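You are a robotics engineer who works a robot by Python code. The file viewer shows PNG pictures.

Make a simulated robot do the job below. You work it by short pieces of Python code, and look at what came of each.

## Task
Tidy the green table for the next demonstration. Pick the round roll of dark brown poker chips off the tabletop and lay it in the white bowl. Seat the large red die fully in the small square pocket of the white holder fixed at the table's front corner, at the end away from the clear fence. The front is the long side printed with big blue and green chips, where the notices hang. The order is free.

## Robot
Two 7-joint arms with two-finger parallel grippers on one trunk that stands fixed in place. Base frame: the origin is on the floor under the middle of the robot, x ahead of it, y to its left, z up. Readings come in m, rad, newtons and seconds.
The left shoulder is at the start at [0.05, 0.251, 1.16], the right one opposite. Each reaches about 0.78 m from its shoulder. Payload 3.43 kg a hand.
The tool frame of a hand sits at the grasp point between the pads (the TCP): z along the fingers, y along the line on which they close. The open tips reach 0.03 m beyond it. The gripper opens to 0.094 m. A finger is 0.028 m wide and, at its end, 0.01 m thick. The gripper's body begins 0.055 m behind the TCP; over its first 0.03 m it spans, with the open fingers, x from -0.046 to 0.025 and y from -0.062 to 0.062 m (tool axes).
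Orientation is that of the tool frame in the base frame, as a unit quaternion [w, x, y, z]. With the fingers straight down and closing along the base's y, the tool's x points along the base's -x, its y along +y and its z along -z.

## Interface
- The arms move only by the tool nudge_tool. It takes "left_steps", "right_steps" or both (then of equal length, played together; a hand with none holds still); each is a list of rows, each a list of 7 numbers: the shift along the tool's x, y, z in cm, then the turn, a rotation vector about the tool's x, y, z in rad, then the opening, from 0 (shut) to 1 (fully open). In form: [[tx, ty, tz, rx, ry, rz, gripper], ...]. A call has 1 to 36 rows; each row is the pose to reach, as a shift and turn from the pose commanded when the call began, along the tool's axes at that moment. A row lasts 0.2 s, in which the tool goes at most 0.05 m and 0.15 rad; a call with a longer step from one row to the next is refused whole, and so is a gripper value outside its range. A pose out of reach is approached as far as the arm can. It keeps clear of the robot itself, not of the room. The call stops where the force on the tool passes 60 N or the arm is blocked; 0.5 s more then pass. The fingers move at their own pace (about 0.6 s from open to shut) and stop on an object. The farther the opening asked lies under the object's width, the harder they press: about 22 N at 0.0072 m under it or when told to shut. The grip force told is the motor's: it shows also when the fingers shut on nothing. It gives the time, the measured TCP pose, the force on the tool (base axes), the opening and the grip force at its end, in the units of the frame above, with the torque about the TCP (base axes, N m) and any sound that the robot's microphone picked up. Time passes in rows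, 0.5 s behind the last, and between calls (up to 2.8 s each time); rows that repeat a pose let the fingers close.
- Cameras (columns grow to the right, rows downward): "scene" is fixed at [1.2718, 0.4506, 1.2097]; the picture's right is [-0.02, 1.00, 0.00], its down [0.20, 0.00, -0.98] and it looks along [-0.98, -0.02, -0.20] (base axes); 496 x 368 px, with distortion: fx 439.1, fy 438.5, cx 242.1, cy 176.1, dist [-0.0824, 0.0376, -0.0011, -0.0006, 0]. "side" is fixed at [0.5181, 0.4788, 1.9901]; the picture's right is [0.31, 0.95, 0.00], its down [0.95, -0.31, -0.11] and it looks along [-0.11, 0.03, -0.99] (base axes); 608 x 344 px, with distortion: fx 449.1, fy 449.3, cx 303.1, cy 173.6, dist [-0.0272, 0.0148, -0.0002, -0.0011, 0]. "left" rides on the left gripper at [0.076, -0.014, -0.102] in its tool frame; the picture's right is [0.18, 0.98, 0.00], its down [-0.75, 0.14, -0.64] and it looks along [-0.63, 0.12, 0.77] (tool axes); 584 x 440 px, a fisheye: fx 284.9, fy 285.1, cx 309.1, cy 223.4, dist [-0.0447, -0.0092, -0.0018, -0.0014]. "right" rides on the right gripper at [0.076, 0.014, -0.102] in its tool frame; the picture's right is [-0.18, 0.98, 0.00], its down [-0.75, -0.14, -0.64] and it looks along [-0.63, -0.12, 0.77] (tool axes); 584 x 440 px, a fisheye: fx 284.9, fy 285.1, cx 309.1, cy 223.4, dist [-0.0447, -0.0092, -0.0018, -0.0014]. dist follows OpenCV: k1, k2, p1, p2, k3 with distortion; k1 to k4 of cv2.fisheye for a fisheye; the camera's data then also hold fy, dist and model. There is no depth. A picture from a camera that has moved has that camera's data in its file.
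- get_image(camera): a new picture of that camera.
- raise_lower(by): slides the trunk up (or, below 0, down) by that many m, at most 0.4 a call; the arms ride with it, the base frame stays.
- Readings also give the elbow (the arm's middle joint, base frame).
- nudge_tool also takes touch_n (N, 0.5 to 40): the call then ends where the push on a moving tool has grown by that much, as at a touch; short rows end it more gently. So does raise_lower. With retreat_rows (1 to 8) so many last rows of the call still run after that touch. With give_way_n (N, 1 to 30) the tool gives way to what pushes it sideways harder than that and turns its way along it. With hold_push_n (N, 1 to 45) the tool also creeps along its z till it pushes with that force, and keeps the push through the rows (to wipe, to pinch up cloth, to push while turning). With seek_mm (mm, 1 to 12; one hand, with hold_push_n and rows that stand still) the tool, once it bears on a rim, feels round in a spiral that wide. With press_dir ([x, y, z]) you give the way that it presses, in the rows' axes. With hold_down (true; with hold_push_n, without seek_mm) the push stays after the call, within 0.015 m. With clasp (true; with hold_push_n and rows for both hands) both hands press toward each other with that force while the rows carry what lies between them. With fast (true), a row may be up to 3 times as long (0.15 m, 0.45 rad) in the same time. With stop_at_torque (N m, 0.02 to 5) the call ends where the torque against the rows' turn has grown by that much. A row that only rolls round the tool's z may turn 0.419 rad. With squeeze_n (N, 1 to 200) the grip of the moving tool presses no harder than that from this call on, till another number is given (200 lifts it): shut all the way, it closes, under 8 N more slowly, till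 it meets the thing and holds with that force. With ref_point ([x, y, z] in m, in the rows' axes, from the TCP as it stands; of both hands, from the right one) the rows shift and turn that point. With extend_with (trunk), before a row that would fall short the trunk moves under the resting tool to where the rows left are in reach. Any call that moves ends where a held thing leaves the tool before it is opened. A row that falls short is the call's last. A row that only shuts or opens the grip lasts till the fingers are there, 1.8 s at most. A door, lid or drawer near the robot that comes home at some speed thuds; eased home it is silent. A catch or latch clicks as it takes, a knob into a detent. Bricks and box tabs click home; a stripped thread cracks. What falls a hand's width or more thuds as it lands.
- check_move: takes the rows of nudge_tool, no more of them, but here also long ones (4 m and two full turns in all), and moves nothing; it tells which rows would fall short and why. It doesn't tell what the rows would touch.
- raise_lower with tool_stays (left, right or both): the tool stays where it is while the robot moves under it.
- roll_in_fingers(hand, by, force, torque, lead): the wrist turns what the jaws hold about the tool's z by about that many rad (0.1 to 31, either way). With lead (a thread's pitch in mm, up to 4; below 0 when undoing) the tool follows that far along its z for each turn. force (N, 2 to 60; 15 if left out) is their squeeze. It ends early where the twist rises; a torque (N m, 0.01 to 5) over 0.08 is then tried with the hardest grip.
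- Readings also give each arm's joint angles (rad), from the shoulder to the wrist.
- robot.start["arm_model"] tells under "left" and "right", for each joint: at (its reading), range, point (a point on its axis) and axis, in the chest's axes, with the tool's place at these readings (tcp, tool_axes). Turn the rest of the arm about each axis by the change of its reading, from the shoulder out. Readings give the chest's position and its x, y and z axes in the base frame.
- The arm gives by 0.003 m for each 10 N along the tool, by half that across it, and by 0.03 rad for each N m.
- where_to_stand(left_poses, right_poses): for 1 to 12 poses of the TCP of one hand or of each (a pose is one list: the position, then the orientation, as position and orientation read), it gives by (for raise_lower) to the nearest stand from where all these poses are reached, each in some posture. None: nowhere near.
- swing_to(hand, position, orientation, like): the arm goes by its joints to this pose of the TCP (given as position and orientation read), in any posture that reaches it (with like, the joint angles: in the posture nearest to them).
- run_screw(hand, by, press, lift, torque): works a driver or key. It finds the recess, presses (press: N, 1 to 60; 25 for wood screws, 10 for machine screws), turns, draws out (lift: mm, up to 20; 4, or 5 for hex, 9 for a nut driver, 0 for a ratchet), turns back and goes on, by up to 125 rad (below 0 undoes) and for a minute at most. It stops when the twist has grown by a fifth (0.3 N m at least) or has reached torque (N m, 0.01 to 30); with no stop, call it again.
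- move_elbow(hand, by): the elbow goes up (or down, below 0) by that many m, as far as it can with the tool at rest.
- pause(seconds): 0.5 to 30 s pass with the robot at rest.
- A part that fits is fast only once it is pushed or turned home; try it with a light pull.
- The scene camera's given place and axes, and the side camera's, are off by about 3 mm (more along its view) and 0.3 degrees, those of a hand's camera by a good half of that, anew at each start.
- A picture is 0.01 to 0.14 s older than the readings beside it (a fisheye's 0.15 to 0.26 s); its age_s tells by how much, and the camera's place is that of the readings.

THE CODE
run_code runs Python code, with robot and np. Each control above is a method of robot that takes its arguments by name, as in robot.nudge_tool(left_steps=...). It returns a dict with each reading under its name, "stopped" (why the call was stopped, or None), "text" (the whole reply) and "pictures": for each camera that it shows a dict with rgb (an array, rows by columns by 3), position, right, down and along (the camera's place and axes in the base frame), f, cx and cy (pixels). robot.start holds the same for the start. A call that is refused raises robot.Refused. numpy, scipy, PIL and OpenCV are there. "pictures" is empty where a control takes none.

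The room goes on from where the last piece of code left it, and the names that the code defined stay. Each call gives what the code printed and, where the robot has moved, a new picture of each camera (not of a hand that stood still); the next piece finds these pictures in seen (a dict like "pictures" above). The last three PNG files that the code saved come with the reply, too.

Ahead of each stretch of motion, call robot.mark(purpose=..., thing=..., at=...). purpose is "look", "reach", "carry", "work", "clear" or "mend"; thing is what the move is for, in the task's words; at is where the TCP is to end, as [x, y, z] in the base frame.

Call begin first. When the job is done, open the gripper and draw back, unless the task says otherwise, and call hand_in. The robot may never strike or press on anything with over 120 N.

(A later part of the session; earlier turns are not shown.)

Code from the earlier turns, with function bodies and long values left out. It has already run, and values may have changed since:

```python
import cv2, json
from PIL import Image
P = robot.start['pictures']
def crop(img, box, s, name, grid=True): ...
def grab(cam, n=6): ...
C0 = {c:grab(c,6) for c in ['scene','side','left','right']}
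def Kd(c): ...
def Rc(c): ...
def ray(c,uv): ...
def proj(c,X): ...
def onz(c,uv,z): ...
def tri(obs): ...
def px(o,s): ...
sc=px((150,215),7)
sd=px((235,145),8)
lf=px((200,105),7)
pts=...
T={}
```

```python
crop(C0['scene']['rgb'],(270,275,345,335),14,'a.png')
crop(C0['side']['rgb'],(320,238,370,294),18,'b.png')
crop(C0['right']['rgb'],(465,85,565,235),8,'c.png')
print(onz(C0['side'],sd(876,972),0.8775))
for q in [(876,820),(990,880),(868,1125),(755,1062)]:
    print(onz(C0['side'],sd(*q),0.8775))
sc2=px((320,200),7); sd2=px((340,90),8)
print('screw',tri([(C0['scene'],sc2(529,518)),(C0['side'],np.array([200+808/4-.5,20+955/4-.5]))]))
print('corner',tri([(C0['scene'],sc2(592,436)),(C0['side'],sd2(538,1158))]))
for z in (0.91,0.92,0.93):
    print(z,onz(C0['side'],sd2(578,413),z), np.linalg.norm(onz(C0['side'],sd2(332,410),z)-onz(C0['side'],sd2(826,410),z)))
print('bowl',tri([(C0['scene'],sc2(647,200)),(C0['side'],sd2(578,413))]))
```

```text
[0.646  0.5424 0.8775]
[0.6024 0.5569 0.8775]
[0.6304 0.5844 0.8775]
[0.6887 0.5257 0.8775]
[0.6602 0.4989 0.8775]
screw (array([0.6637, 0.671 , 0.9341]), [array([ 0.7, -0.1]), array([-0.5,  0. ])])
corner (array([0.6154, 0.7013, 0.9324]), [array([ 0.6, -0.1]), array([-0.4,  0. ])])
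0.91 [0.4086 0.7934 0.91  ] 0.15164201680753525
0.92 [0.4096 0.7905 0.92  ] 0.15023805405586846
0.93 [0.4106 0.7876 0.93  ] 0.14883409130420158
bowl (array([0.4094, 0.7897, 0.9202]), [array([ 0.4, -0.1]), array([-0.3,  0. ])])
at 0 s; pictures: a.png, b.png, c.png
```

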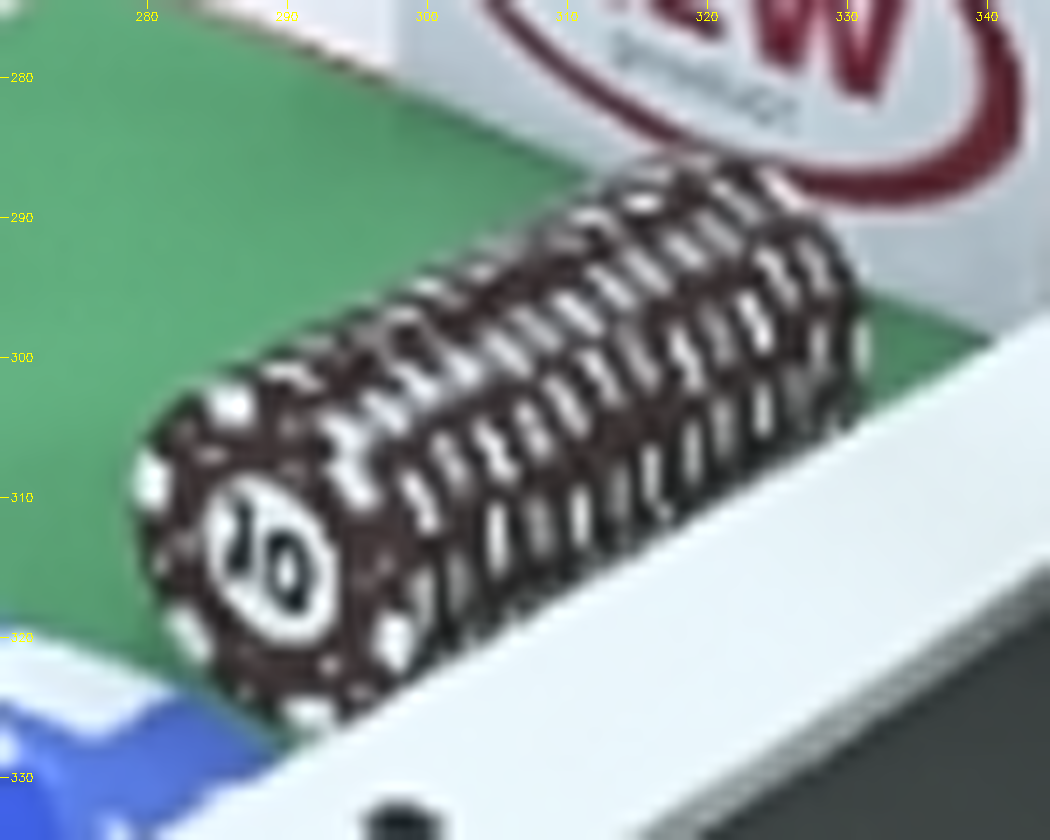

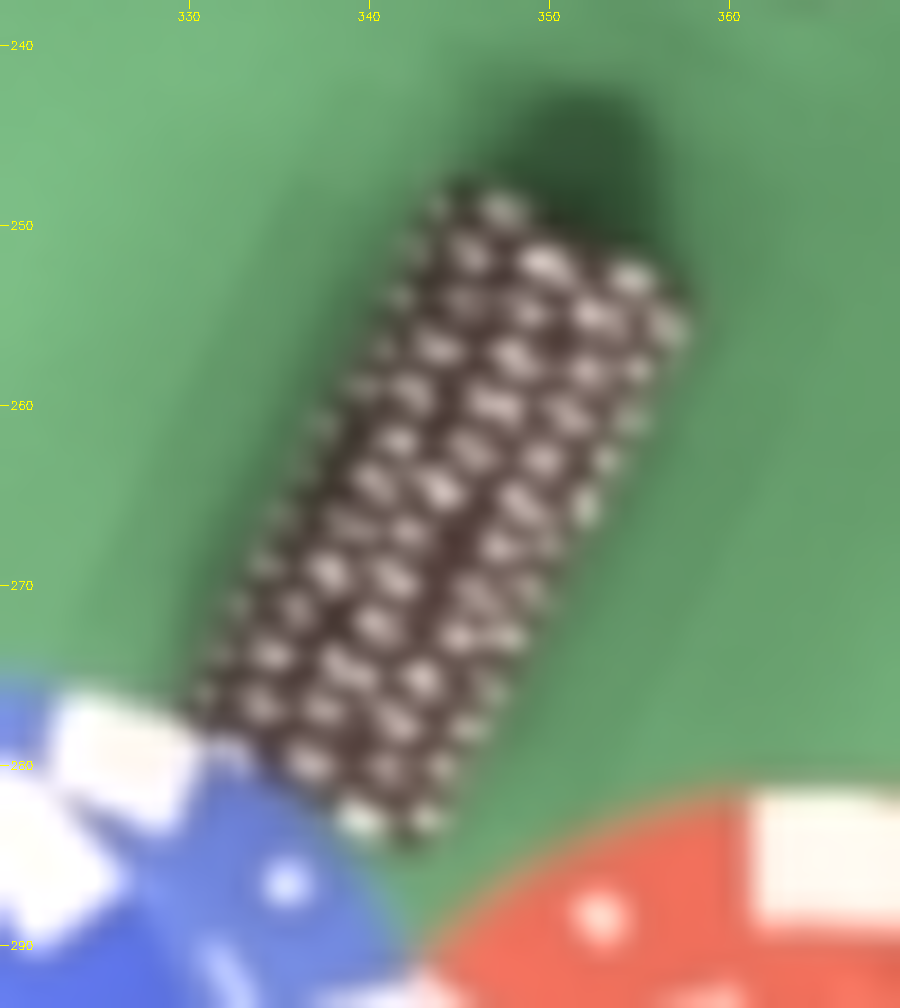

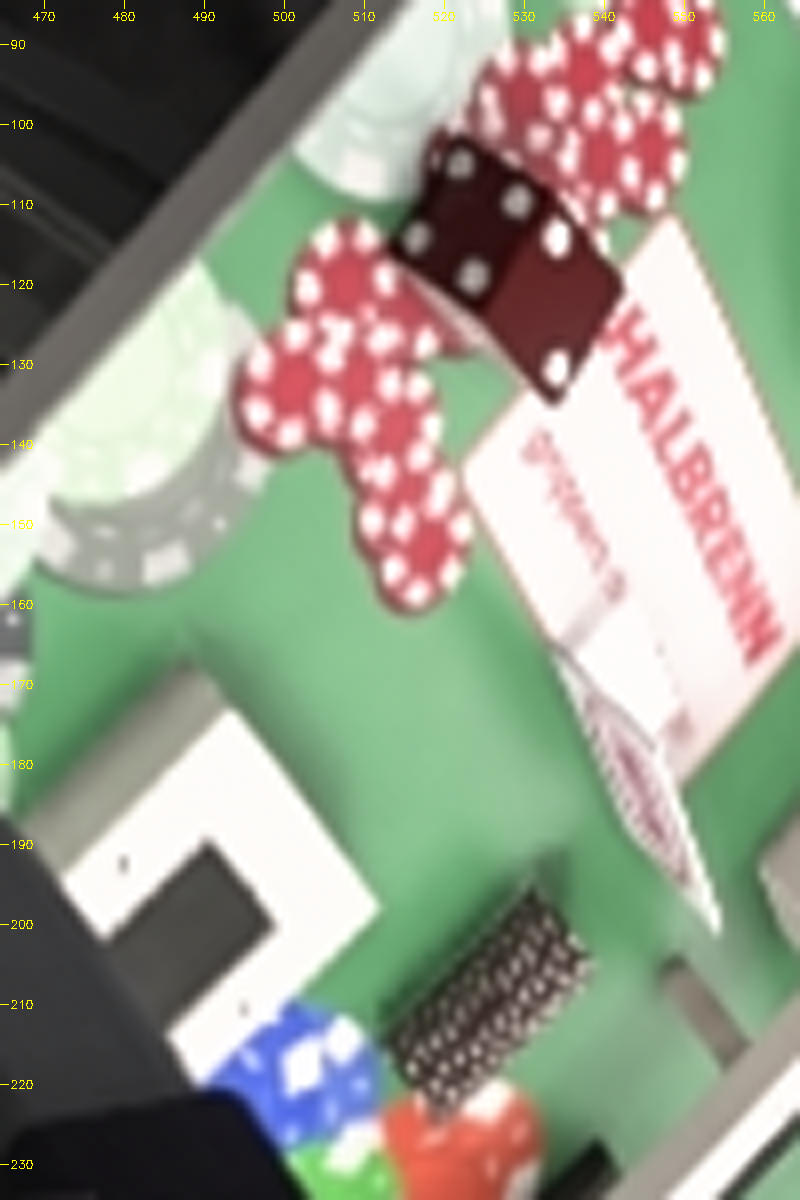

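```python
from scipy.optimize import least_squares
from scipy.spatial.transform import Rotation as Ro
rt=px((465,85),8)
rp={'HA':(232,708),'HB':(381,908),'pa':(208,840),'pb':(276,926),'s1':(124,864),'s2':(244,1008),'pip1':(557,238),'pip2':(557,368),'d2':(624,288),'d3':(555,406),'d4':(485,312),'lab':(462,465),'chip':(421,547),'chip2':(292,386),'signL':(555,645),'signR':(719,937)}
OBS=[]
for k,(a,b,c) in pts.items():
    OBS+= [('scene',k,sc(*a)),('side',k,sd(*b)),('left',k,lf(*c))]
    if k in rp: OBS.append(('right',k,rt(*rp[k])))
# far holder pocket
sdb=px((200,20),4); lfb=px((190,0),3)
far={'qa':((272,131),(641,232),(823,310)),'qb':((203,160),(607,302),(851,386)),'qc':((326,188),(682,339),(917,351))}
far={'qa':((272,131),(641,232),(893,273)),'qb':((203,160),(607,302),(823,310)),'qc':((326,188),(682,339),(851,386))}
for k,(a,b,c) in far.items():
    OBS+=[('scene',k,sc2(*a)),('side',k,sdb(*b)),('left',k,lfb(*c))]
    T[k],e=tri([(C0['scene'],sc2(*a)),(C0['side'],sdb(*b)),(C0['left'],lfb(*c))]); print(k,T[k],e)
def adj(c,p):
    q=dict(c); R=Rc(c); R2=R@Ro.from_rotvec(p[3:6]).as_matrix()
    q['position']=np.array(c['position'])+R@p[:3]; q['right'],q['down'],q['along']=R2.T
    return q
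names=list(T); cams=['scene','side','left','right']
sig={'scene':[.003,.003,.005,.005,.005,.005],'side':[.003,.003,.005,.005,.005,.005],'left':[.002,.002,.003,.004,.004,.004],'right':[.002,.002,.003,.004,.004,.004]}
def res(x):
    cs={c:adj(C0[c],x[6*i:6*i+6]) for i,c in enumerate(cams)}
    Pn=dict(zip(names,x[24:].reshape(-1,3)))
    r=[(proj(cs[c],Pn[k])-uv)/0.35 for c,k,uv in OBS]
    r+=[x[6*i:6*i+6]/sig[c] for i,c in enumerate(cams)]
    zs=np.array([Pn[k][2] for k in ['HA','HB','HC','HD','pa','pb','pc','pd','qa','qb','qc']]); r.append((zs-zs.mean())/0.0005)
    return np.concatenate(r)
x0=np.r_[np.zeros(24),np.array([T[k] for k in names]).ravel()]
s=least_squares(res,x0,loss='soft_l1',x_scale=0.001)
print(s.cost); print(s.x[:24].reshape(4,6))
T1=dict(zip(names,s.x[24:].reshape(-1,3)))
CA={c:adj(C0[c],s.x[6*i:6*i+6]) for i,c in enumerate(cams)}
CORR={c:s.x[6*i:6*i+6].copy() for i,c in enumerate(cams)}
for k in names: print(k,T1[k])
for ss in (['HA','HB','HC','HD'],['pa','pb','pc','pd'],['d1','d2','d3','d4']):
    for i in range(4):
        d=T1[ss[(i+1)%4]]-T1[ss[i]]; print(ss[i],np.linalg.norm(d).round(4),np.degrees(np.arctan2(d[1],d[0])).round(1))
    print(np.mean([T1[k] for k in ss],0))
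zt=T1['lab'][2]
print('roll',[onz(CA['side'],sd(*q),zt+0.02) for q in [(876,972),(876,820),(990,880),(868,1125),(755,1062)]])
print('bowl',tri([(CA['scene'],sc2(647,200)),(CA['side'],sd2(578,413))]))
```

```text
qa [0.2158 0.7281 0.8839] [array([ 0.9, -1. ]), array([0.1, 2.1]), array([ 0.1, -2.8])]
qb [0.2539 0.6928 0.8847] [array([ 0.2, -0.8]), array([0.3, 2.6]), array([ 1.3, -2.9])]
qc [0.2901 0.7281 0.8865] [array([ 0.9, -0.8]), array([-0.6,  2.3]), array([ 1.2, -2.3])]
110.03824885851554
[[-0.001  -0.0019 -0.0006  0.005   0.0005  0.0025]
 [-0.0004  0.0006 -0.0001 -0.0038 -0.0015 -0.0004]
 [ 0.0012 -0.003   0.001   0.0031  0.0043 -0.0006]
 [ 0.0001  0.0016  0.0003 -0.      0.0003  0.0027]]
HA [0.5119 0.3827 0.8901]
HB [0.5891 0.4605 0.8897]
HC [0.6677 0.3829 0.8903]
HD [0.5901 0.3049 0.8899]
pa [0.5542 0.3824 0.8898]
pb [0.5904 0.4189 0.89  ]
pc [0.6265 0.3827 0.8898]
pd [0.5903 0.3467 0.8898]
s1 [0.559  0.3523 0.8911]
s2 [0.6193 0.4122 0.891 ]
pip1 [0.3647 0.4691 0.9084]
pip2 [0.4024 0.4756 0.9081]
d1 [0.3531 0.4671 0.9073]
d2 [0.3778 0.503  0.9071]
d3 [0.414  0.4777 0.9081]
d4 [0.3876 0.442  0.9075]
lab [0.4576 0.4845 0.8601]
chip [0.4821 0.474  0.8611]
chip2 [0.4301 0.4097 0.861 ]
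signL [0.5198 0.5402 0.9212]
signR [0.5963 0.6108 0.9209]
qa [0.2164 0.725  0.8899]
qb [0.2543 0.6898 0.8899]
qc [0.2895 0.7255 0.8901]
HA 0.1096 45.2
HB 0.1105 -44.6
HC 0.1101 -134.9
HD 0.1102 135.2
[0.5897 0.3827 0.89  ]
pa 0.0514 45.3
pb 0.0512 -45.1
pc 0.051 -135.2
pd 0.0507 135.4
[0.5903 0.3827 0.8899]
d1 0.0436 55.5
d2 0.0442 -35.0
d3 0.0444 -126.5
d4 0.0427 144.0
[0.3831 0.4724 0.9075]
roll [array([0.6496, 0.539 , 0.8801]), array([0.6061, 0.5534, 0.8801]), array([0.634 , 0.5808, 0.8801]), array([0.6922, 0.5223, 0.8801]), array([0.6638, 0.4955, 0.8801])]
bowl (array([0.4142, 0.7852, 0.9274]), [array([-0.3,  0. ]), array([ 0.2, -0. ])])
at 0 s; pictures: none, as the robot has not moved
```

```python
AM=robot.start['arm_model']['left']
q_at=np.array(AM['at']); PT=np.array(AM['point']); AX=np.array(AM['axis']); AX/=np.linalg.norm(AX,axis=1)[:,None]; RG=np.array(AM['range'])
def fk(q,chest=np.array([0.0005,-0.0001,1.1599]),full=False):
    R=np.eye(3); t=np.zeros(3); pp=[]
    for i in range(7):
        pp.append(R@PT[i]+t+chest)
        Ri=Ro.from_rotvec(AX[i]*(q[i]-q_at[i])).as_matrix()
        t=R@(PT[i]-Ri@PT[i])+t; R=R@Ri
    p=R@np.array(AM['tcp'])+t+chest; Rt=R@np.array(AM['tool_axes']).T
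    return (p,Rt,np.array(pp)) if full else (p,Rt)
for e in [0.035,0.1,0.2,0.3,0.4,0.5,0.6,0.8]:
    q=q_at.copy(); q[3]=e; p,R,pp=fk(q,full=True); print(e,np.linalg.norm(pp[5]-pp[1]))
crop(C0['scene']['rgb'],(205,0,300,125),8,'a.png')
im=cv2.resize(C0['scene']['rgb'][205:275,365:460],None,fx=12,fy=12,interpolation=cv2.INTER_CUBIC)
bc=np.array([0.4135,0.7855])
def circ(c,r,z,n=90):
    a=np.linspace(0,2*np.pi,n); return np.c_[c[0]+r*np.cos(a),c[1]+r*np.sin(a),np.full(n,z)]
def draw(im,cam,X,o,s,col=(255,0,0),closed=False):
    uv=(proj(cam,X)-o+0.5)*s
    cv2.polylines(im,[np.round(uv).astype(np.int32)],closed,col,1,cv2.LINE_AA)
im0=im.copy()
for r,z in [(0.0745,0.927),(0.07,0.91),(0.063,0.895),(0.052,0.88),(0.034,0.862)]:
    draw(im,CA['scene'],circ(bc,r,z),np.array([365,205]),12)
Image.fromarray(im).save('b.png')
crop(C0['left']['rgb'],(430,155,530,250),10,'c.png')
```

```text
0.035 0.58625608235746
0.1 0.5869113325690436
0.2 0.5867092997209439
0.3 0.5850411968286313
0.4 0.5819111966974829
0.5 0.5773271292155608
0.6 0.5713004619674036
0.8 0.5549832078148946
at 0 s; pictures: a.png, b.png, c.png
```

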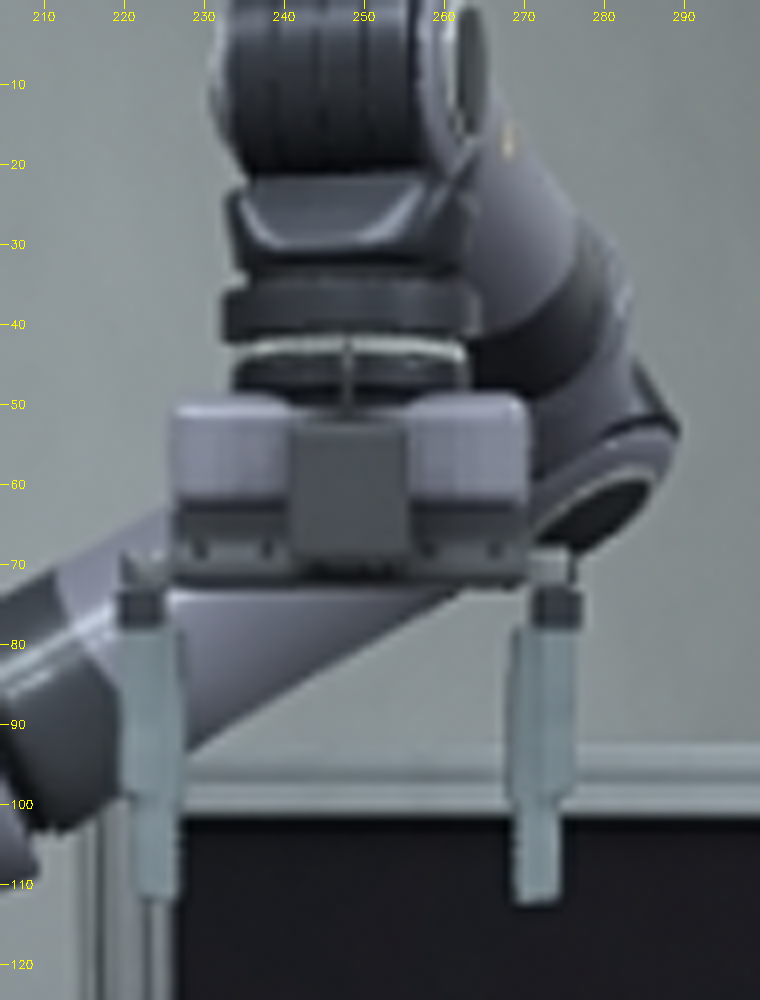

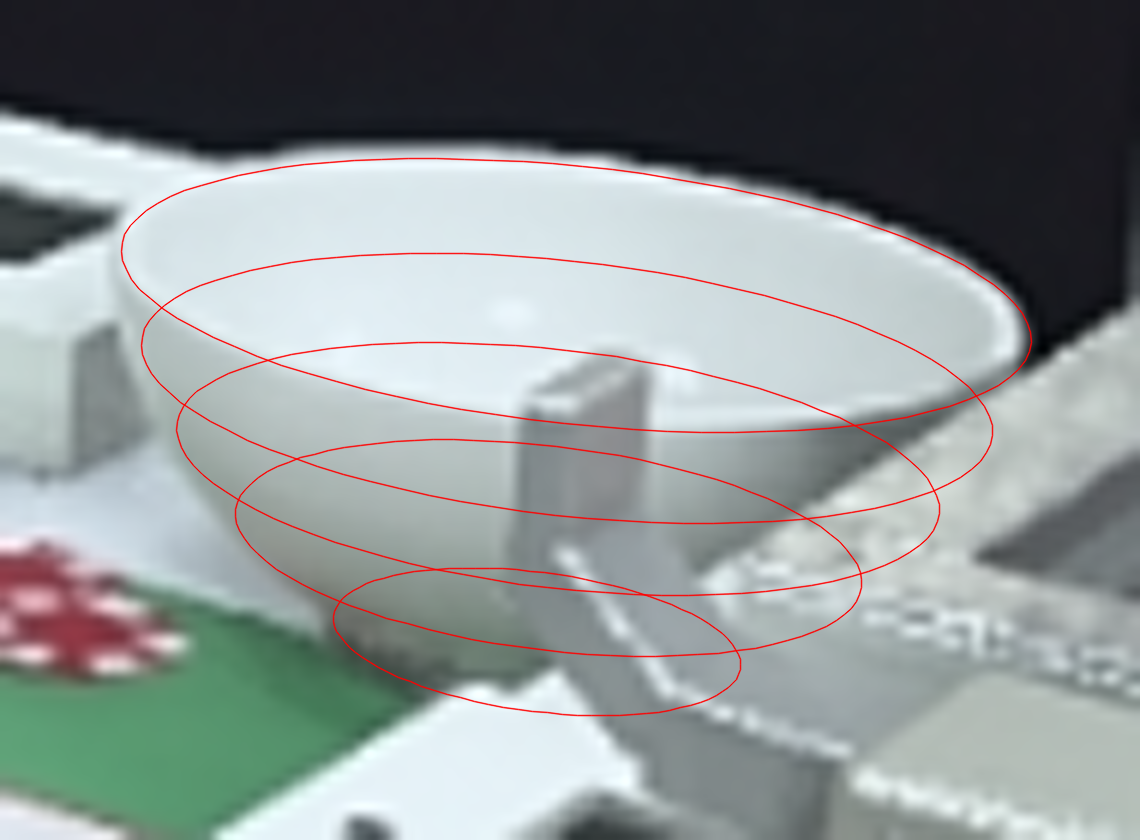

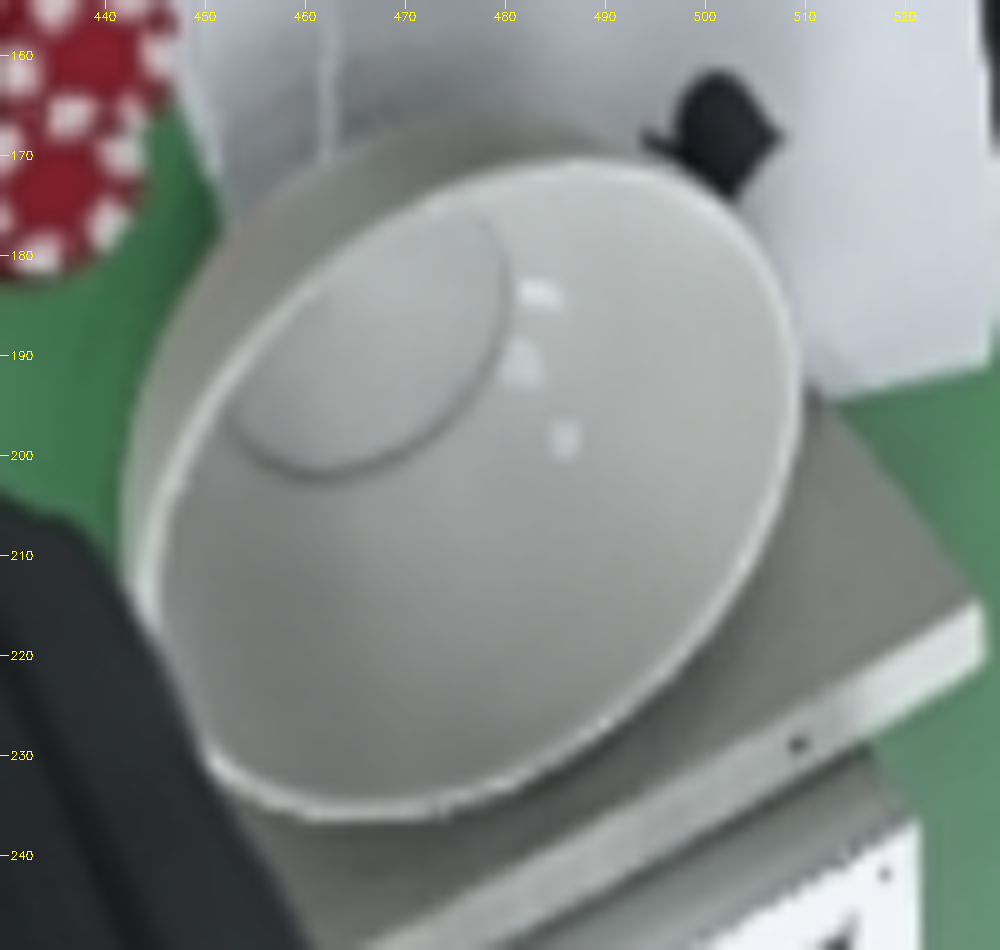

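```python
from scipy.spatial.transform import Slerp
def Rq(q): return Ro.from_quat([q[1],q[2],q[3],q[0]]).as_matrix()
def qR(R):
    q=Ro.from_matrix(R).as_quat(); return [q[3],q[0],q[1],q[2]]
def Rof(yaw,tilt=0):
    t=np.radians(tilt)
    R=np.array([[-np.cos(t),0,np.sin(t)],[0,1,0],[-np.sin(t),0,-np.cos(t)]])
    return Ro.from_euler('z',yaw,degrees=True).as_matrix()@R
last=robot.start
def cur(): return np.array(last['left_position']),Rq(last['left_orientation'])
def rows_of(poses,base=None):
    p0,R0=base or cur()
    return [[*map(float,(R0.T@(p-p0))*100),*map(float,Ro.from_matrix(R0.T@R).as_rotvec()),float(np.clip(g,0,1))] for p,R,g in poses]
def bez(ctrl,s):
    c=[np.array(x,float) for x in ctrl]
    while len(c)>1: c=[a*(1-s)+b*s for a,b in zip(c[:-1],c[1:])]
    return c[0]
def ease(u): return 0.5-0.5*np.cos(np.pi*u)
def path(ctrl,Ra,Rb,ga,gb,n,rwin=(0,1),gwin=(0,1)):
    S=np.linspace(0,1,400); Pp=np.array([bez(ctrl,s) for s in S]); L=np.r_[0,np.cumsum(np.linalg.norm(np.diff(Pp,axis=0),axis=1))]
    sl=Slerp([0,1],Ro.from_matrix([Ra,Rb])); out=[]
    w=lambda u,win: float(np.clip((u-win[0])/(win[1]-win[0]),0,1))
    for i in range(1,n+1):
        u=i/n; e=ease(u)
        p=np.array([np.interp(e*L[-1],L,Pp[:,k]) for k in range(3)]) if L[-1]>1e-9 else Pp[0]
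        out.append((p,sl(ease(w(u,rwin))).as_matrix(),ga+(gb-ga)*w(u,gwin)))
    return out
def steps(rows):
    a=np.vstack([np.zeros(7),np.array(rows)])
    return np.linalg.norm(np.diff(a[:,:3],axis=0),axis=1).max().round(2), max((Ro.from_rotvec(a[i,3:6]).inv()*Ro.from_rotvec(a[i+1,3:6])).magnitude() for i in range(len(a)-1)).round(3)
def show(r):
    print(r['stopped'],r['t'],r['left_position'],'F',r['left_force'],'M',r['left_ft_torque'],'w',r['left_width'],r['left_grip_force'],'q',r['left_joint angles'],'el',r['left_elbow'],r['chest position'])
    R=Rq(r['left_orientation']); print(' yaw',np.degrees(np.arctan2(R[1,1],R[0,1])).round(2)-90,'z',R[:,2],'y',R[:,1])
def go(poses,**kw):
    global last
    rows=rows_of(poses); print('steps',steps(rows),len(rows))
    last=robot.nudge_tool(left_steps=rows,**kw); show(last); return last
die=np.array([0.383,0.4724,0.905]); pk=np.array([0.5903,0.3827,0.89]); rl=np.array([0.648,0.539,0.88]); bw=np.array([0.4135,0.7855,0.897])
seq=[(die+[0,0,0.07],Rof(54.5),.75),(die+[0,0,0.016],Rof(54.5),.75),(die+[0,0,0.08],Rof(54.5),.4),(pk+[0,0,0.075],Rof(45),.4),(pk+[0,0,0.035],Rof(45),.4),(pk+[0,0,0.09],Rof(45),.4),
 (rl-0.025*Rof(45,30)[:,2]+[0,0,0.06],Rof(45,30),1),(rl-0.025*Rof(45,30)[:,2],Rof(45,30),1),(rl-0.025*Rof(45,30)[:,2]+[0,0,0.1],Rof(45,30),1),(bw-0.025*Rof(56,24)[:,2]+[0,0,0.08],Rof(56,24),1),(bw-0.025*Rof(56,24)[:,2],Rof(56,24),1)]
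print(robot.check_move(left_steps=rows_of(seq))['text'])
```

```text
left hand would fall short: row 4, 5, 6, 7, 8, 9 (row 4: joint 1, 2 at its end (1 is at the shoulder); short by 0.024 m and 0.017 rad; another posture of the arm reaches the last pose; with extend_with the robot looks for a place from which the rows are in reach)
at 0 s; pictures: scene, side
```

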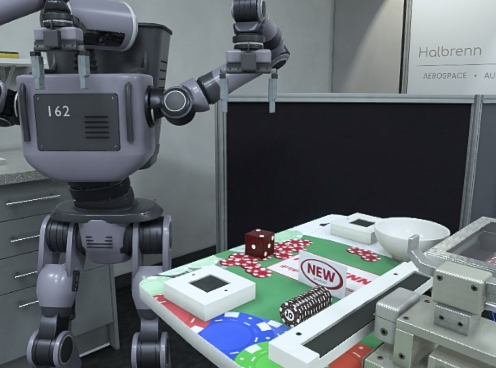

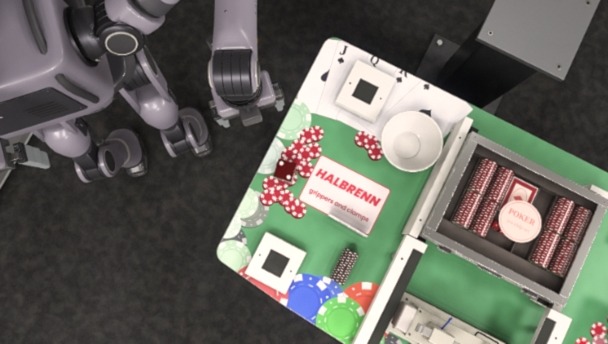

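```python
def ik(p,R,q0,chest=np.array([0.0005,-0.0001,1.1599]),w=0.002,qref=None):
    qref=q0 if qref is None else qref
    def f(q):
        pp,RR=fk(q,chest); return np.r_[(pp-p)*10,Ro.from_matrix(RR@R.T).as_rotvec()*2,w*(q-qref)*10]
    s=least_squares(f,np.clip(q0,RG[:,0]+1e-3,RG[:,1]-1e-3),bounds=(RG[:,0],RG[:,1]))
    pp,RR=fk(s.x,chest); return s.x,np.linalg.norm(pp-p),Ro.from_matrix(RR@R.T).magnitude()
q0=np.array(robot.start['left_joint angles'])
rng=np.random.default_rng(0)
pre=(die+[0,0,0.085],Rof(54.5))
sols=[]
for i in range(60):
    qi=rng.uniform(RG[:,0],RG[:,1]); q,e,a=ik(*pre,qi,w=0.0005)
    if e<1e-3 and a<0.005: sols.append(q)
sols.sort(key=lambda q:np.linalg.norm(q-q0))
for q in sols: print(q.round(2),np.linalg.norm(q-q0).round(2),fk(q,full=True)[2][3].round(3))
```

```text
[-0.36  2.24 -0.1   1.78  2.17 -1.01  1.07] 1.33 [0.133 0.486 1.324]
[-0.45  2.57 -0.32  1.78  2.66 -0.78  0.74] 1.56 [0.175 0.418 1.373]
[ 0.49  1.17 -0.13  1.78  1.27 -2.01  1.22] 1.63 [0.124 0.524 1.064]
[ 0.49  1.17 -0.13  1.78  1.27 -2.01  1.22] 1.63 [0.124 0.524 1.064]
[ 0.49  1.17 -0.13  1.78  1.27 -2.01  1.22] 1.63 [0.124 0.524 1.064]
[ 0.49  1.17 -0.13  1.78  1.27 -2.01  1.22] 1.63 [0.124 0.524 1.064]
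[ 0.98  1.42 -0.85  1.78  1.52 -1.72  1.27] 1.74 [0.106 0.543 1.138]
[ 1.25  1.45 -1.15  1.78  1.55 -1.68  1.27] 2.0 [0.105 0.544 1.15 ]
[ 1.42  1.45 -1.34  1.78  1.57 -1.65  1.27] 2.19 [0.104 0.544 1.156]
[-1.15  1.69  1.18  1.78  1.62 -1.58  1.27] 2.25 [0.103 0.544 1.175]
[ 1.51  1.46 -1.44  1.78  1.58 -1.64  1.27] 2.3 [0.104 0.544 1.159]
[ 1.79  1.46 -1.74  1.78  1.6  -1.61  1.27] 2.64 [0.104 0.544 1.168]
[ 1.89  1.45 -1.86  1.78  1.61 -1.6   1.27] 2.78 [0.103 0.544 1.172]
[ 2.34  1.42 -2.36  1.78  1.67 -1.52  1.27] 3.39 [0.103 0.543 1.191]
[ 2.47  1.39 -2.52  1.78  1.7  -1.49  1.26] 3.57 [0.103 0.542 1.201]
[ 1.33 -0.24  1.24  1.78 -1.39 -1.88 -0.52] 4.61 [0.337 0.2   1.096]
[ 1.33 -0.24  1.24  1.78 -1.39 -1.88 -0.53] 4.61 [0.337 0.2   1.096]
[ 1.63 -0.28  1.57  1.78  1.51  1.58  2.6 ] 5.17 [0.341 0.187 1.176]
[ 1.64 -0.28  1.58  1.78  1.5   1.57  2.6 ] 5.17 [0.341 0.187 1.18 ]
[ 1.42 -0.26  1.35  1.78  1.67  1.78  2.6 ] 5.17 [0.341 0.193 1.122]
[ 1.68 -0.28  1.62  1.78  1.48  1.53  2.6 ] 5.18 [0.34  0.187 1.19 ]
[ 1.86 -0.26  1.82  1.78 -1.82 -1.35 -0.51] 5.27 [0.333 0.194 1.239]
[ 2.22 -0.08  2.23  1.78  0.92  0.98  2.83] 5.36 [0.294 0.243 1.331]
[2.37 0.05 2.39 1.78 0.66 0.84 3.  ] 5.51 [0.269 0.279 1.361]
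[2.37 0.05 2.39 1.78 0.66 0.84 3.  ] 5.51 [0.269 0.279 1.361]
[2.37 0.05 2.39 1.78 0.66 0.84 3.  ] 5.51 [0.269 0.279 1.361]
[2.37 0.05 2.39 1.78 0.66 0.84 3.  ] 5.51 [0.269 0.279 1.361]
[-0.9   1.71  0.89  1.78 -1.49  1.54 -1.87] 5.61 [0.103 0.543 1.186]
[ 0.96  1.42 -0.83  1.78 -1.63  1.72 -1.87] 5.74 [0.107 0.543 1.137]
[ 1.03  1.43 -0.91  1.78 -1.62  1.71 -1.87] 5.74 [0.106 0.543 1.141]
[ 2.51  0.23  2.57  1.78  0.25  0.73 -2.98] 5.93 [0.234 0.33  1.382]
[ 2.5   0.22  2.55  1.78  0.29  0.73 -3.  ] 5.93 [0.236 0.326 1.381]
[ 2.5   0.22  2.55  1.78  0.29  0.73 -3.  ] 5.93 [0.236 0.326 1.381]
[ 2.33  0.01  2.35  1.78 -2.41 -0.87 -0.19] 5.98 [0.276 0.269 1.355]
[ 0.49  1.17 -0.13  1.78 -1.87  2.01 -1.92] 6.04 [0.124 0.524 1.064]
[ 2.39  0.08  2.42  1.78 -2.55 -0.81 -0.09] 6.11 [0.263 0.287 1.366]
[ 2.12  1.44 -2.11  1.78 -1.5   1.56 -1.87] 6.12 [0.103 0.544 1.18 ]
[ 2.21  1.43 -2.21  1.78 -1.49  1.55 -1.87] 6.17 [0.103 0.544 1.185]
[ 2.5   0.22  2.56  1.78 -2.86 -0.73  0.14] 6.41 [0.236 0.327 1.381]
[ 2.5   0.22  2.56  1.78 -2.86 -0.73  0.14] 6.41 [0.236 0.327 1.381]
at 0 s; pictures: none, as the robot has not moved
```

```python
for qs in ([0.98,1.42,-0.85,1.78,1.52,-1.72,1.27],[1.3,1.45,-1.2,1.78,1.55,-1.68,1.27]):
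    qa,_,_=ik(*pre,np.array(qs))
    print('target',qa)
    for u in np.linspace(0,1,7):
        p,R=fk(q0+(qa-q0)*u); print('  ',p,R[:,2])
    q=qa; prev=pre
    for p,R,g in seq[1:]:
        for pp,RR,_ in path([prev[0],p],prev[1],R,1,1,5):
            q,e,a=ik(pp,RR,q)
        prev=(p,R); print(p,q.round(2),round(e,4),round(a,3),fk(q,full=True)[2][3].round(3))
```

```text
target [ 0.9797  1.4246 -0.8498  1.779   1.5185 -1.7193  1.2718]
   [0.2921 0.4469 1.1874] [ 0.0011  0.0003 -1.    ]
   [0.2971 0.4751 1.1563] [ 0.0196 -0.0309 -0.9993]
   [0.306  0.4932 1.1208] [ 0.0255 -0.0542 -0.9982]
   [0.3193 0.5011 1.0839] [ 0.0217 -0.0663 -0.9976]
   [0.337  0.4993 1.0483] [ 0.0124 -0.0635 -0.9979]
   [0.3586 0.4891 1.0164] [ 0.003  -0.0423 -0.9991]
   [0.383  0.4724 0.99  ] [-0. -0. -1.]
[0.383  0.4724 0.921 ] [ 0.85  1.42 -0.94  1.77  1.46 -1.52  1.27] 0.0 0.0 [0.104 0.543 1.129]
[0.383  0.4724 0.985 ] [ 0.97  1.43 -0.86  1.78  1.52 -1.7   1.27] 0.0 0.0 [0.106 0.543 1.138]
[0.5903 0.3827 0.965 ] [ 1.37  0.59 -1.05  0.79  1.16 -1.73  0.92] 0.0 0.0 [0.305 0.401 1.117]
[0.5903 0.3827 0.925 ] [ 1.3   0.58 -1.06  0.77  1.16 -1.65  0.91] 0.0 0.0 [0.302 0.399 1.1  ]
[0.5903 0.3827 0.98  ] [ 1.39  0.59 -1.05  0.79  1.17 -1.76  0.92] 0.0 0.0 [0.306 0.401 1.124]
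[0.6392 0.5302 0.9617] [ 1.36  0.71 -1.15  0.7   0.89 -1.24  0.79] 0.0 0.0 [0.285 0.43  1.117]
[0.6392 0.5302 0.9017] [ 1.26  0.66 -1.15  0.61  0.88 -1.11  0.8 ] 0.0 0.0 [0.288 0.419 1.093]
[0.6392 0.5302 1.0017] [ 1.43  0.71 -1.14  0.71  0.89 -1.32  0.76] 0.0 0.0 [0.287 0.431 1.134]
[0.4078 0.7771 0.9998] [ 1.28  1.33 -1.04  0.76  1.19 -1.3   0.39] 0.0 0.0 [0.139 0.536 1.144]
[0.4078 0.7771 0.9198] [ 1.07  1.3  -1.08  0.72  1.31 -1.09  0.42] 0.0 0.0 [0.141 0.533 1.121]
target [ 1.2944  1.4502 -1.203   1.779   1.5579 -1.6691  1.2734]
   [0.2921 0.4469 1.1874] [ 0.0011  0.0003 -1.    ]
   [0.2932 0.4792 1.1544] [ 0.0258 -0.0456 -0.9986]
   [0.3001 0.4982 1.116 ] [ 0.0345 -0.082  -0.996 ]
   [0.3136 0.5045 1.0767] [ 0.03   -0.1025 -0.9943]
   [0.333  0.5    1.0407] [ 0.0175 -0.0997 -0.9949]
   [0.3567 0.488  1.0111] [ 0.0044 -0.0669 -0.9977]
   [0.383  0.4724 0.99  ] [-0.  0. -1.]
[0.383  0.4724 0.921 ] [ 1.17  1.44 -1.29  1.77  1.5  -1.46  1.27] 0.0 0.0 [0.105 0.544 1.143]
[0.383  0.4724 0.985 ] [ 1.29  1.45 -1.21  1.78  1.55 -1.65  1.27] 0.0 0.0 [0.104 0.544 1.151]
[0.5903 0.3827 0.965 ] [ 1.46  0.62 -1.3   0.79  1.36 -1.65  0.94] 0.0 0.0 [0.303 0.408 1.136]
[0.5903 0.3827 0.925 ] [ 1.39  0.61 -1.31  0.77  1.35 -1.57  0.93] 0.0 0.0 [0.302 0.405 1.119]
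[0.5903 0.3827 0.98  ] [ 1.48  0.62 -1.3   0.79  1.36 -1.68  0.94] 0.0 0.0 [0.304 0.408 1.143]
[0.6392 0.5302 0.9617] [ 1.44  0.73 -1.4   0.7   1.06 -1.18  0.83] 0.0 0.0 [0.285 0.434 1.133]
[0.6392 0.5302 0.9017] [ 1.34  0.68 -1.4   0.61  1.07 -1.06  0.84] 0.0 0.0 [0.289 0.422 1.107]
[0.6392 0.5302 1.0017] [ 1.52  0.73 -1.39  0.71  1.07 -1.26  0.81] 0.0 0.0 [0.285 0.435 1.151]
[0.4078 0.7771 0.9998] [ 1.46  1.34 -1.33  0.76  1.3  -1.26  0.41] 0.0 0.0 [0.137 0.537 1.155]
[0.4078 0.7771 0.9198] [ 1.24  1.31 -1.38  0.72  1.44 -1.04  0.43] 0.0 0.0 [0.142 0.534 1.133]
at 0 s; pictures: none, as the robot has not moved
```

```python
tgt=die+[0,0,0.075]
qa,_,_=ik(tgt,Rof(54.5),np.array([1.15,1.44,-1.04,1.78,1.54,-1.69,1.27]))
robot.mark(purpose='reach',thing='large red die',at=[float(die[0]),float(die[1]),0.921])
last=robot.swing_to(hand='left',position=tgt.tolist(),orientation=qR(Rof(54.5)),like=qa.tolist())
show(last)
```

```text
None 2.4 [0.3838, 0.4707, 0.9797] F [-0.3, 0.4, 0.1] M [0.01, 0.0, 0.02] w 0.0939 0.0 q [1.073, 1.436, -0.986, 1.777, 1.529, -1.672, 1.271] el [0.103, 0.5456, 1.1428] [0.0004, 0.0002, 1.1591]
 yaw 54.41 z [ 0.0027 -0.0053 -1.    ] y [-0.8132  0.5819 -0.0053]
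at 2 s; pictures: scene, left, side
```

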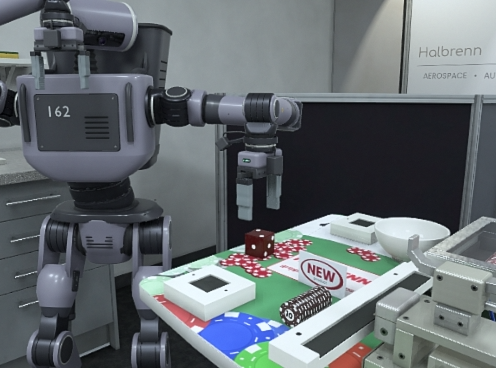

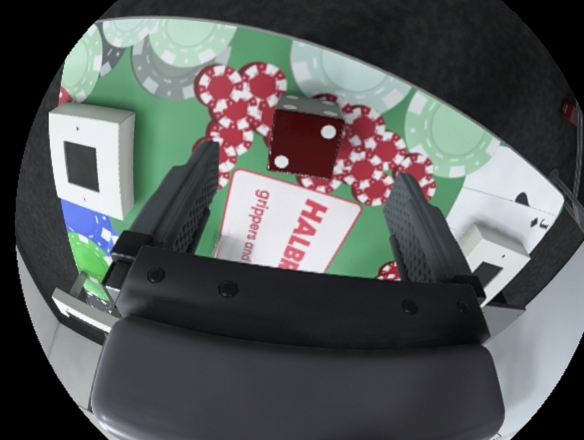

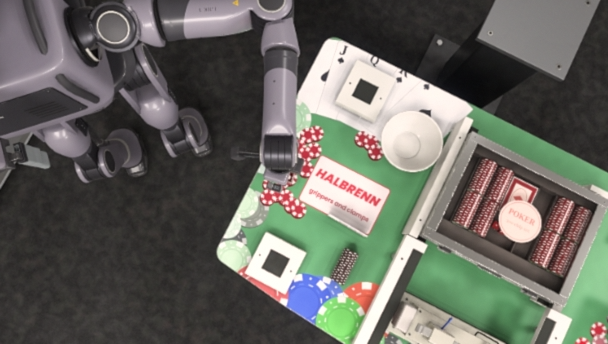

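```python
L1=grab('left',5); S1=grab('scene',4)
p,R=cur()
print(R.T@(L1['position']-p), R.T@Rc(L1))
print(np.array(robot.start['left_position']), Rq(robot.start['left_orientation']).T@(C0['left']['position']-robot.start['left_position']))
print(fk(np.array(last['left_joint angles']),np.array(last['chest position'])))
crop(L1['rgb'],(250,80,370,200),9,'a.png')
crop(L1['rgb'],(40,90,150,235),8,'b.png')
crop(S1['rgb'],(205,110,315,270),7,'c.png')
```

```text
[ 0.0766 -0.0141 -0.1032] [[ 0.1852 -0.7529 -0.6315]
 [ 0.9827  0.1393  0.122 ]
 [-0.0039 -0.6432  0.7657]]
[0.292  0.446  1.1857] [ 0.0745 -0.0126 -0.1047]
(array([0.3837, 0.4723, 0.9803]), array([[-0.5808, -0.814 , -0.    ],
       [-0.814 ,  0.5808, -0.0028],
       [ 0.0023, -0.0016, -1.    ]]))
at 2 s; pictures: a.png, b.png, c.png
```

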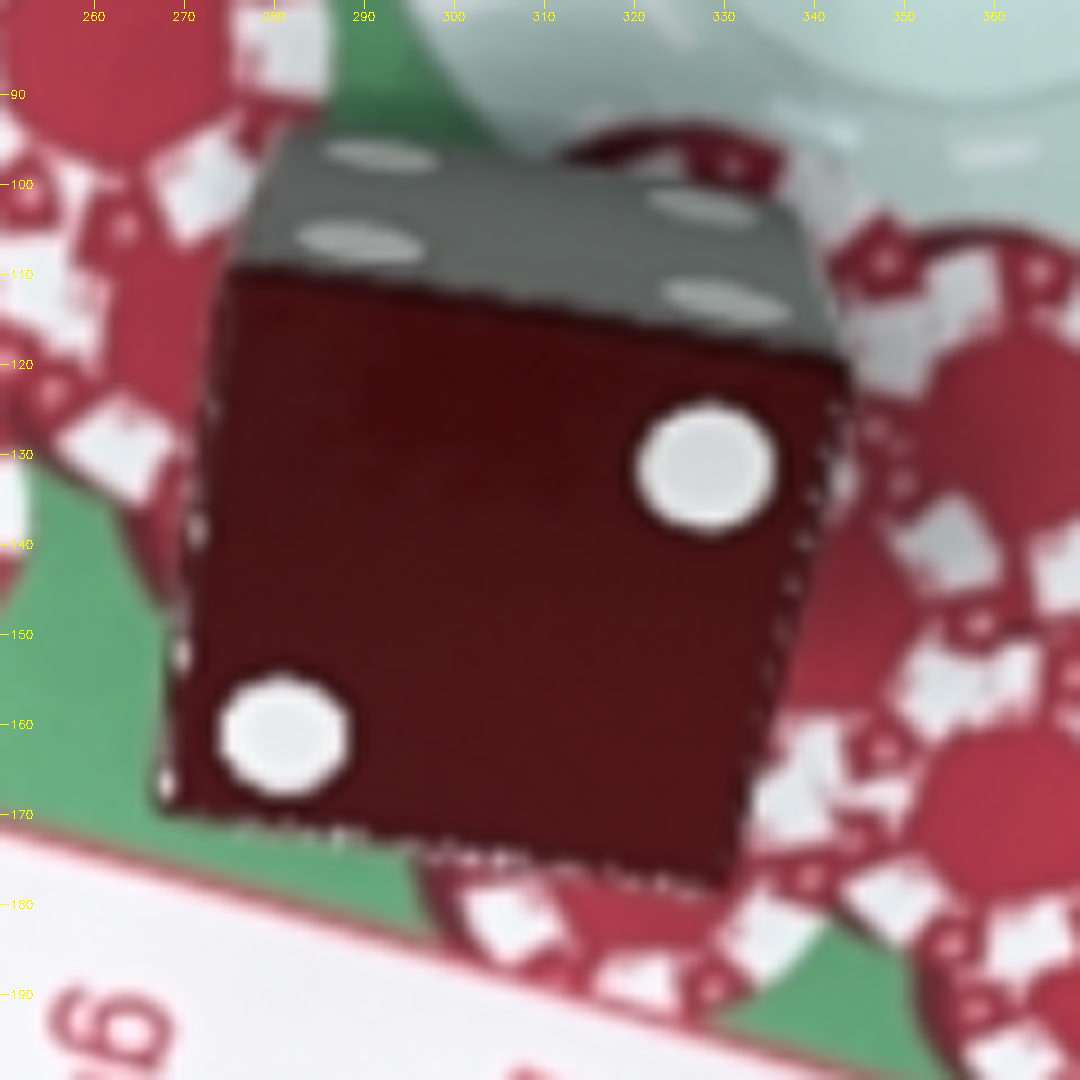

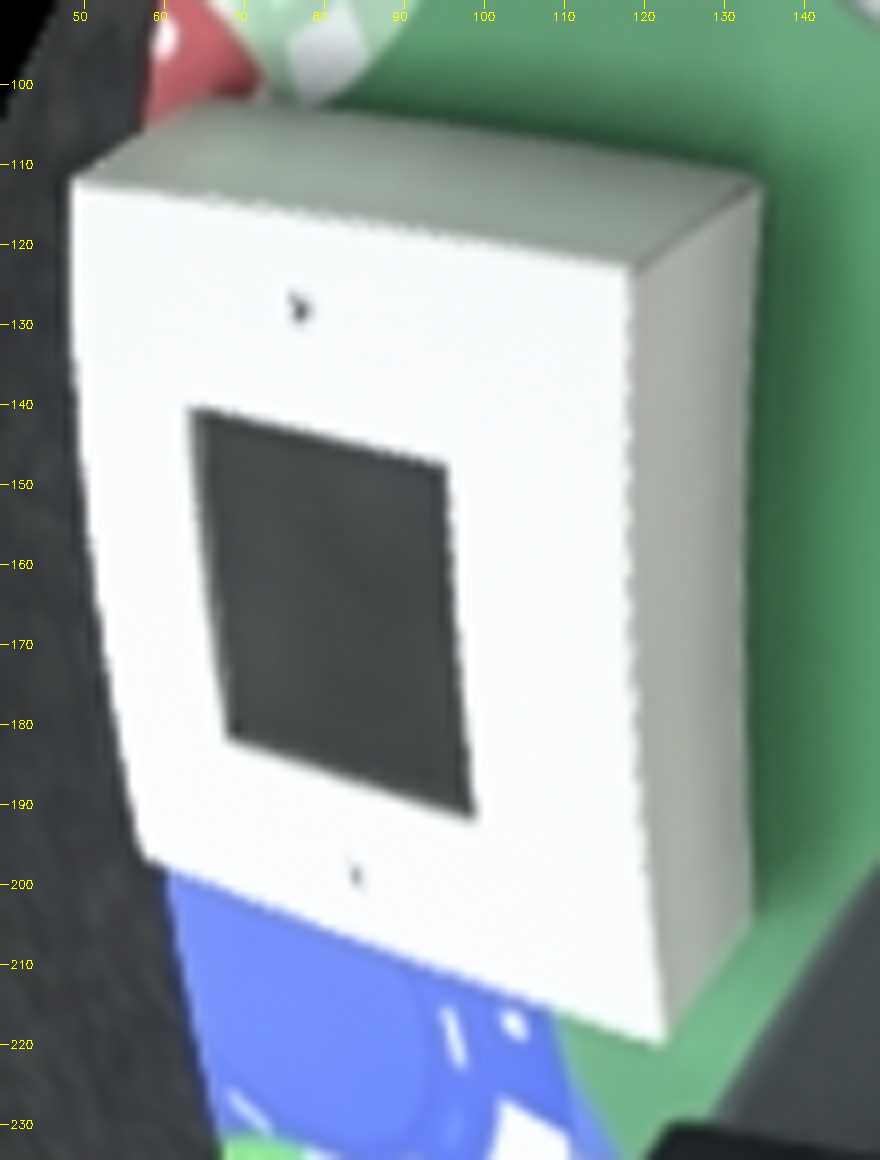

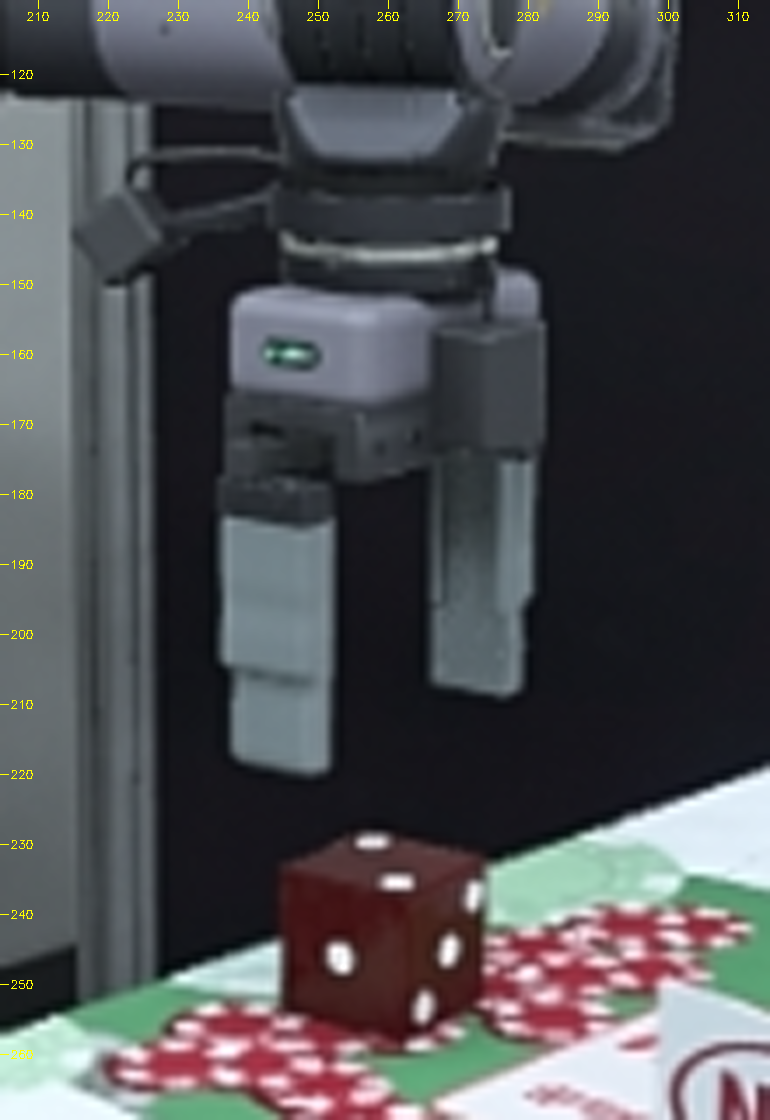

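```python
a1=px((250,80),9); b1=px((40,90),8)
VIEWS={'scene':('scene',C0['scene']),'side':('side',C0['side']),'left':('left',C0['left']),'right':('right',C0['right']),'L1':('left',L1)}
OBS+=[('L1','pip1',a1(706,468)),('L1','pip2',a1(284,736)),('L1','d1',a1(855,362)),('L1','d2',a1(730,895)),('L1','d3',a1(157,815)),('L1','d4',a1(226,265)),
('L1','HA',b1(634,268)),('L1','HB',b1(667,1048)),('L1','HC',b1(143,859)),('L1','HD',b1(70,178)),('L1','pa',b1(447,465)),('L1','pb',b1(478,824)),('L1','pc',b1(226,741)),('L1','pd',b1(185,405)),('L1','s1',b1(301,309)),('L1','s2',b1(356,876))]
def BA(verbose=True):
    global T1,CA,CORR
    names=list(T1); hv=[v for v in VIEWS if VIEWS[v][0]=='left']
    n0=24+6*len(hv)
    grp={v:[(names.index(k),uv) for vv,k,uv in OBS if vv==v] for v in VIEWS}
    def mk(x):
        cs={}
        for v,(c,cam) in VIEWS.items():
            i=cams.index(c); pp=x[6*i:6*i+6].copy()
            if v in hv: j=hv.index(v); pp=pp+x[24+6*j:30+6*j]
            cs[v]=adj(cam,pp)
        return cs
    def res(x):
        cs=mk(x); Pn=x[n0:].reshape(-1,3)
        r=[((proj(cs[v],Pn[[i for i,_ in g]])-np.array([uv for _,uv in g]))/0.5).ravel() for v,g in grp.items() if g]
        r+=[x[6*i:6*i+6]/sig[c] for i,c in enumerate(cams)]
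        r+=[x[24+6*j:30+6*j]/np.array([.0007]*3+[.002]*3) for j in range(len(hv))]
        zs=np.array([Pn[names.index(k)][2] for k in ['HA','HB','HC','HD','pa','pb','pc','pd','qa','qb','qc']]); r.append((zs-zs.mean())/0.0005)
        return np.concatenate(r)
    x0=np.r_[np.zeros(n0),np.array([T1[k] for k in names]).ravel()]
    s=least_squares(res,x0,x_scale=0.001)
    T1=dict(zip(names,s.x[n0:].reshape(-1,3))); CA=mk(s.x); CORR={c:s.x[6*i:6*i+6].copy() for i,c in enumerate(cams)}
    print('cost',s.cost,len(s.fun)); print(s.x[:n0].reshape(-1,6))
    for ss in (['HA','HB','HC','HD'],['pa','pb','pc','pd'],['d1','d2','d3','d4']):
        print([(np.linalg.norm(T1[ss[(i+1)%4]]-T1[ss[i]]).round(4),np.degrees(np.arctan2(*(T1[ss[(i+1)%4]]-T1[ss[i]])[[1,0]])).round(1)) for i in range(4)],np.mean([T1[k] for k in ss],0))
    print('pips',(T1['pip1']+T1['pip2'])/2,'table',T1['lab'][2],T1['chip'][2],T1['chip2'][2])
BA()
for v,k,uv in OBS:
    if v=='L1': print(k,(proj(CA[v],T1[k])-uv).round(1),end='; ')
print()
for z in (0.905,0.907):
    Q=onz(L1,np.array([a1(855,362),a1(730,895),a1(157,815),a1(226,265)]),z); print(z,Q.mean(0),[np.linalg.norm(Q[i]-Q[i-1]).round(4) for i in range(4)],[np.degrees(np.arctan2(*(Q[i]-Q[i-1])[[1,0]])).round(1) for i in range(4)])
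```

```text
cost 487.14716020573155 255
[[ 0.0006  0.001   0.0025  0.009  -0.0013  0.0051]
 [-0.0005  0.0008  0.0024 -0.0054 -0.0016 -0.0034]
 [ 0.0018  0.0011  0.0028  0.0047 -0.0011 -0.0012]
 [-0.0034  0.0016 -0.0004 -0.0013  0.005   0.0118]
 [ 0.0002 -0.0005  0.0004  0.0016  0.0024 -0.0037]
 [ 0.0001  0.0006 -0.0003 -0.0004 -0.0026  0.0034]]
[(np.float64(0.1096), np.float64(45.1)), (np.float64(0.1099), np.float64(-44.7)), (np.float64(0.1099), np.float64(-134.9)), (np.float64(0.11), np.float64(135.2))] [0.5915 0.3831 0.892 ]
[(np.float64(0.0517), np.float64(45.5)), (np.float64(0.0512), np.float64(-45.0)), (np.float64(0.0514), np.float64(-134.8)), (np.float64(0.051), np.float64(135.2))] [0.5923 0.3831 0.892 ]
[(np.float64(0.0443), np.float64(55.3)), (np.float64(0.0446), np.float64(-34.9)), (np.float64(0.0445), np.float64(-125.4)), (np.float64(0.0441), np.float64(144.9))] [0.3856 0.4716 0.91  ]
pips [0.386  0.4719 0.911 ] table 0.86286040467325 0.8636839203966594 0.8640267389576175
pip1 [0.1 0.1]; pip2 [-0.  0.]; d1 [-0.2  0.3]; d2 [-0.1 -0.1]; d3 [0.2 0.1]; d4 [0.6 0.3]; HA [-0.2  0.1]; HB [-0.2 -0.2]; HC [-0.  -0.2]; HD [0.1 0.1]; pa [-0.5 -0. ]; pb [-0.5 -0.3]; pc [ 0.1 -0.4]; pd [0.6 0.1]; s1 [-0.1 -0.1]; s2 [-0.2 -0.1]; 
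0.905 [0.3872 0.4714 0.905 ] [np.float64(0.0459), np.float64(0.0466), np.float64(0.0466), np.float64(0.0466)] [np.float64(145.6), np.float64(55.9), np.float64(-34.4), np.float64(-124.9)]
0.907 [0.3868 0.4706 0.907 ] [np.float64(0.0454), np.float64(0.0461), np.float64(0.046), np.float64(0.0461)] [np.float64(145.6), np.float64(55.9), np.float64(-34.4), np.float64(-124.9)]
at 2 s; pictures: none, as the robot has not moved
```

```python
for v,k,uv in OBS:
    e=proj(CA[v],T1[k])-uv
    if np.linalg.norm(e)>1.0: print(v,k,e.round(1))
```

```text
right HB [-0.7 -1.1]
right pa [-0.4 -1. ]
left d4 [-0.7  0.7]
right d4 [-1.4  0.3]
right lab [-1.1 -0. ]
scene chip2 [ 0.8 -0.6]
scene signL [-1.4  3.6]
side signL [-0.7 -1.5]
left signL [-1.1 -5.5]
right signL [8.9 8.6]
right signR [-1.1 -1.8]
at 2 s; pictures: none, as the robot has not moved
```

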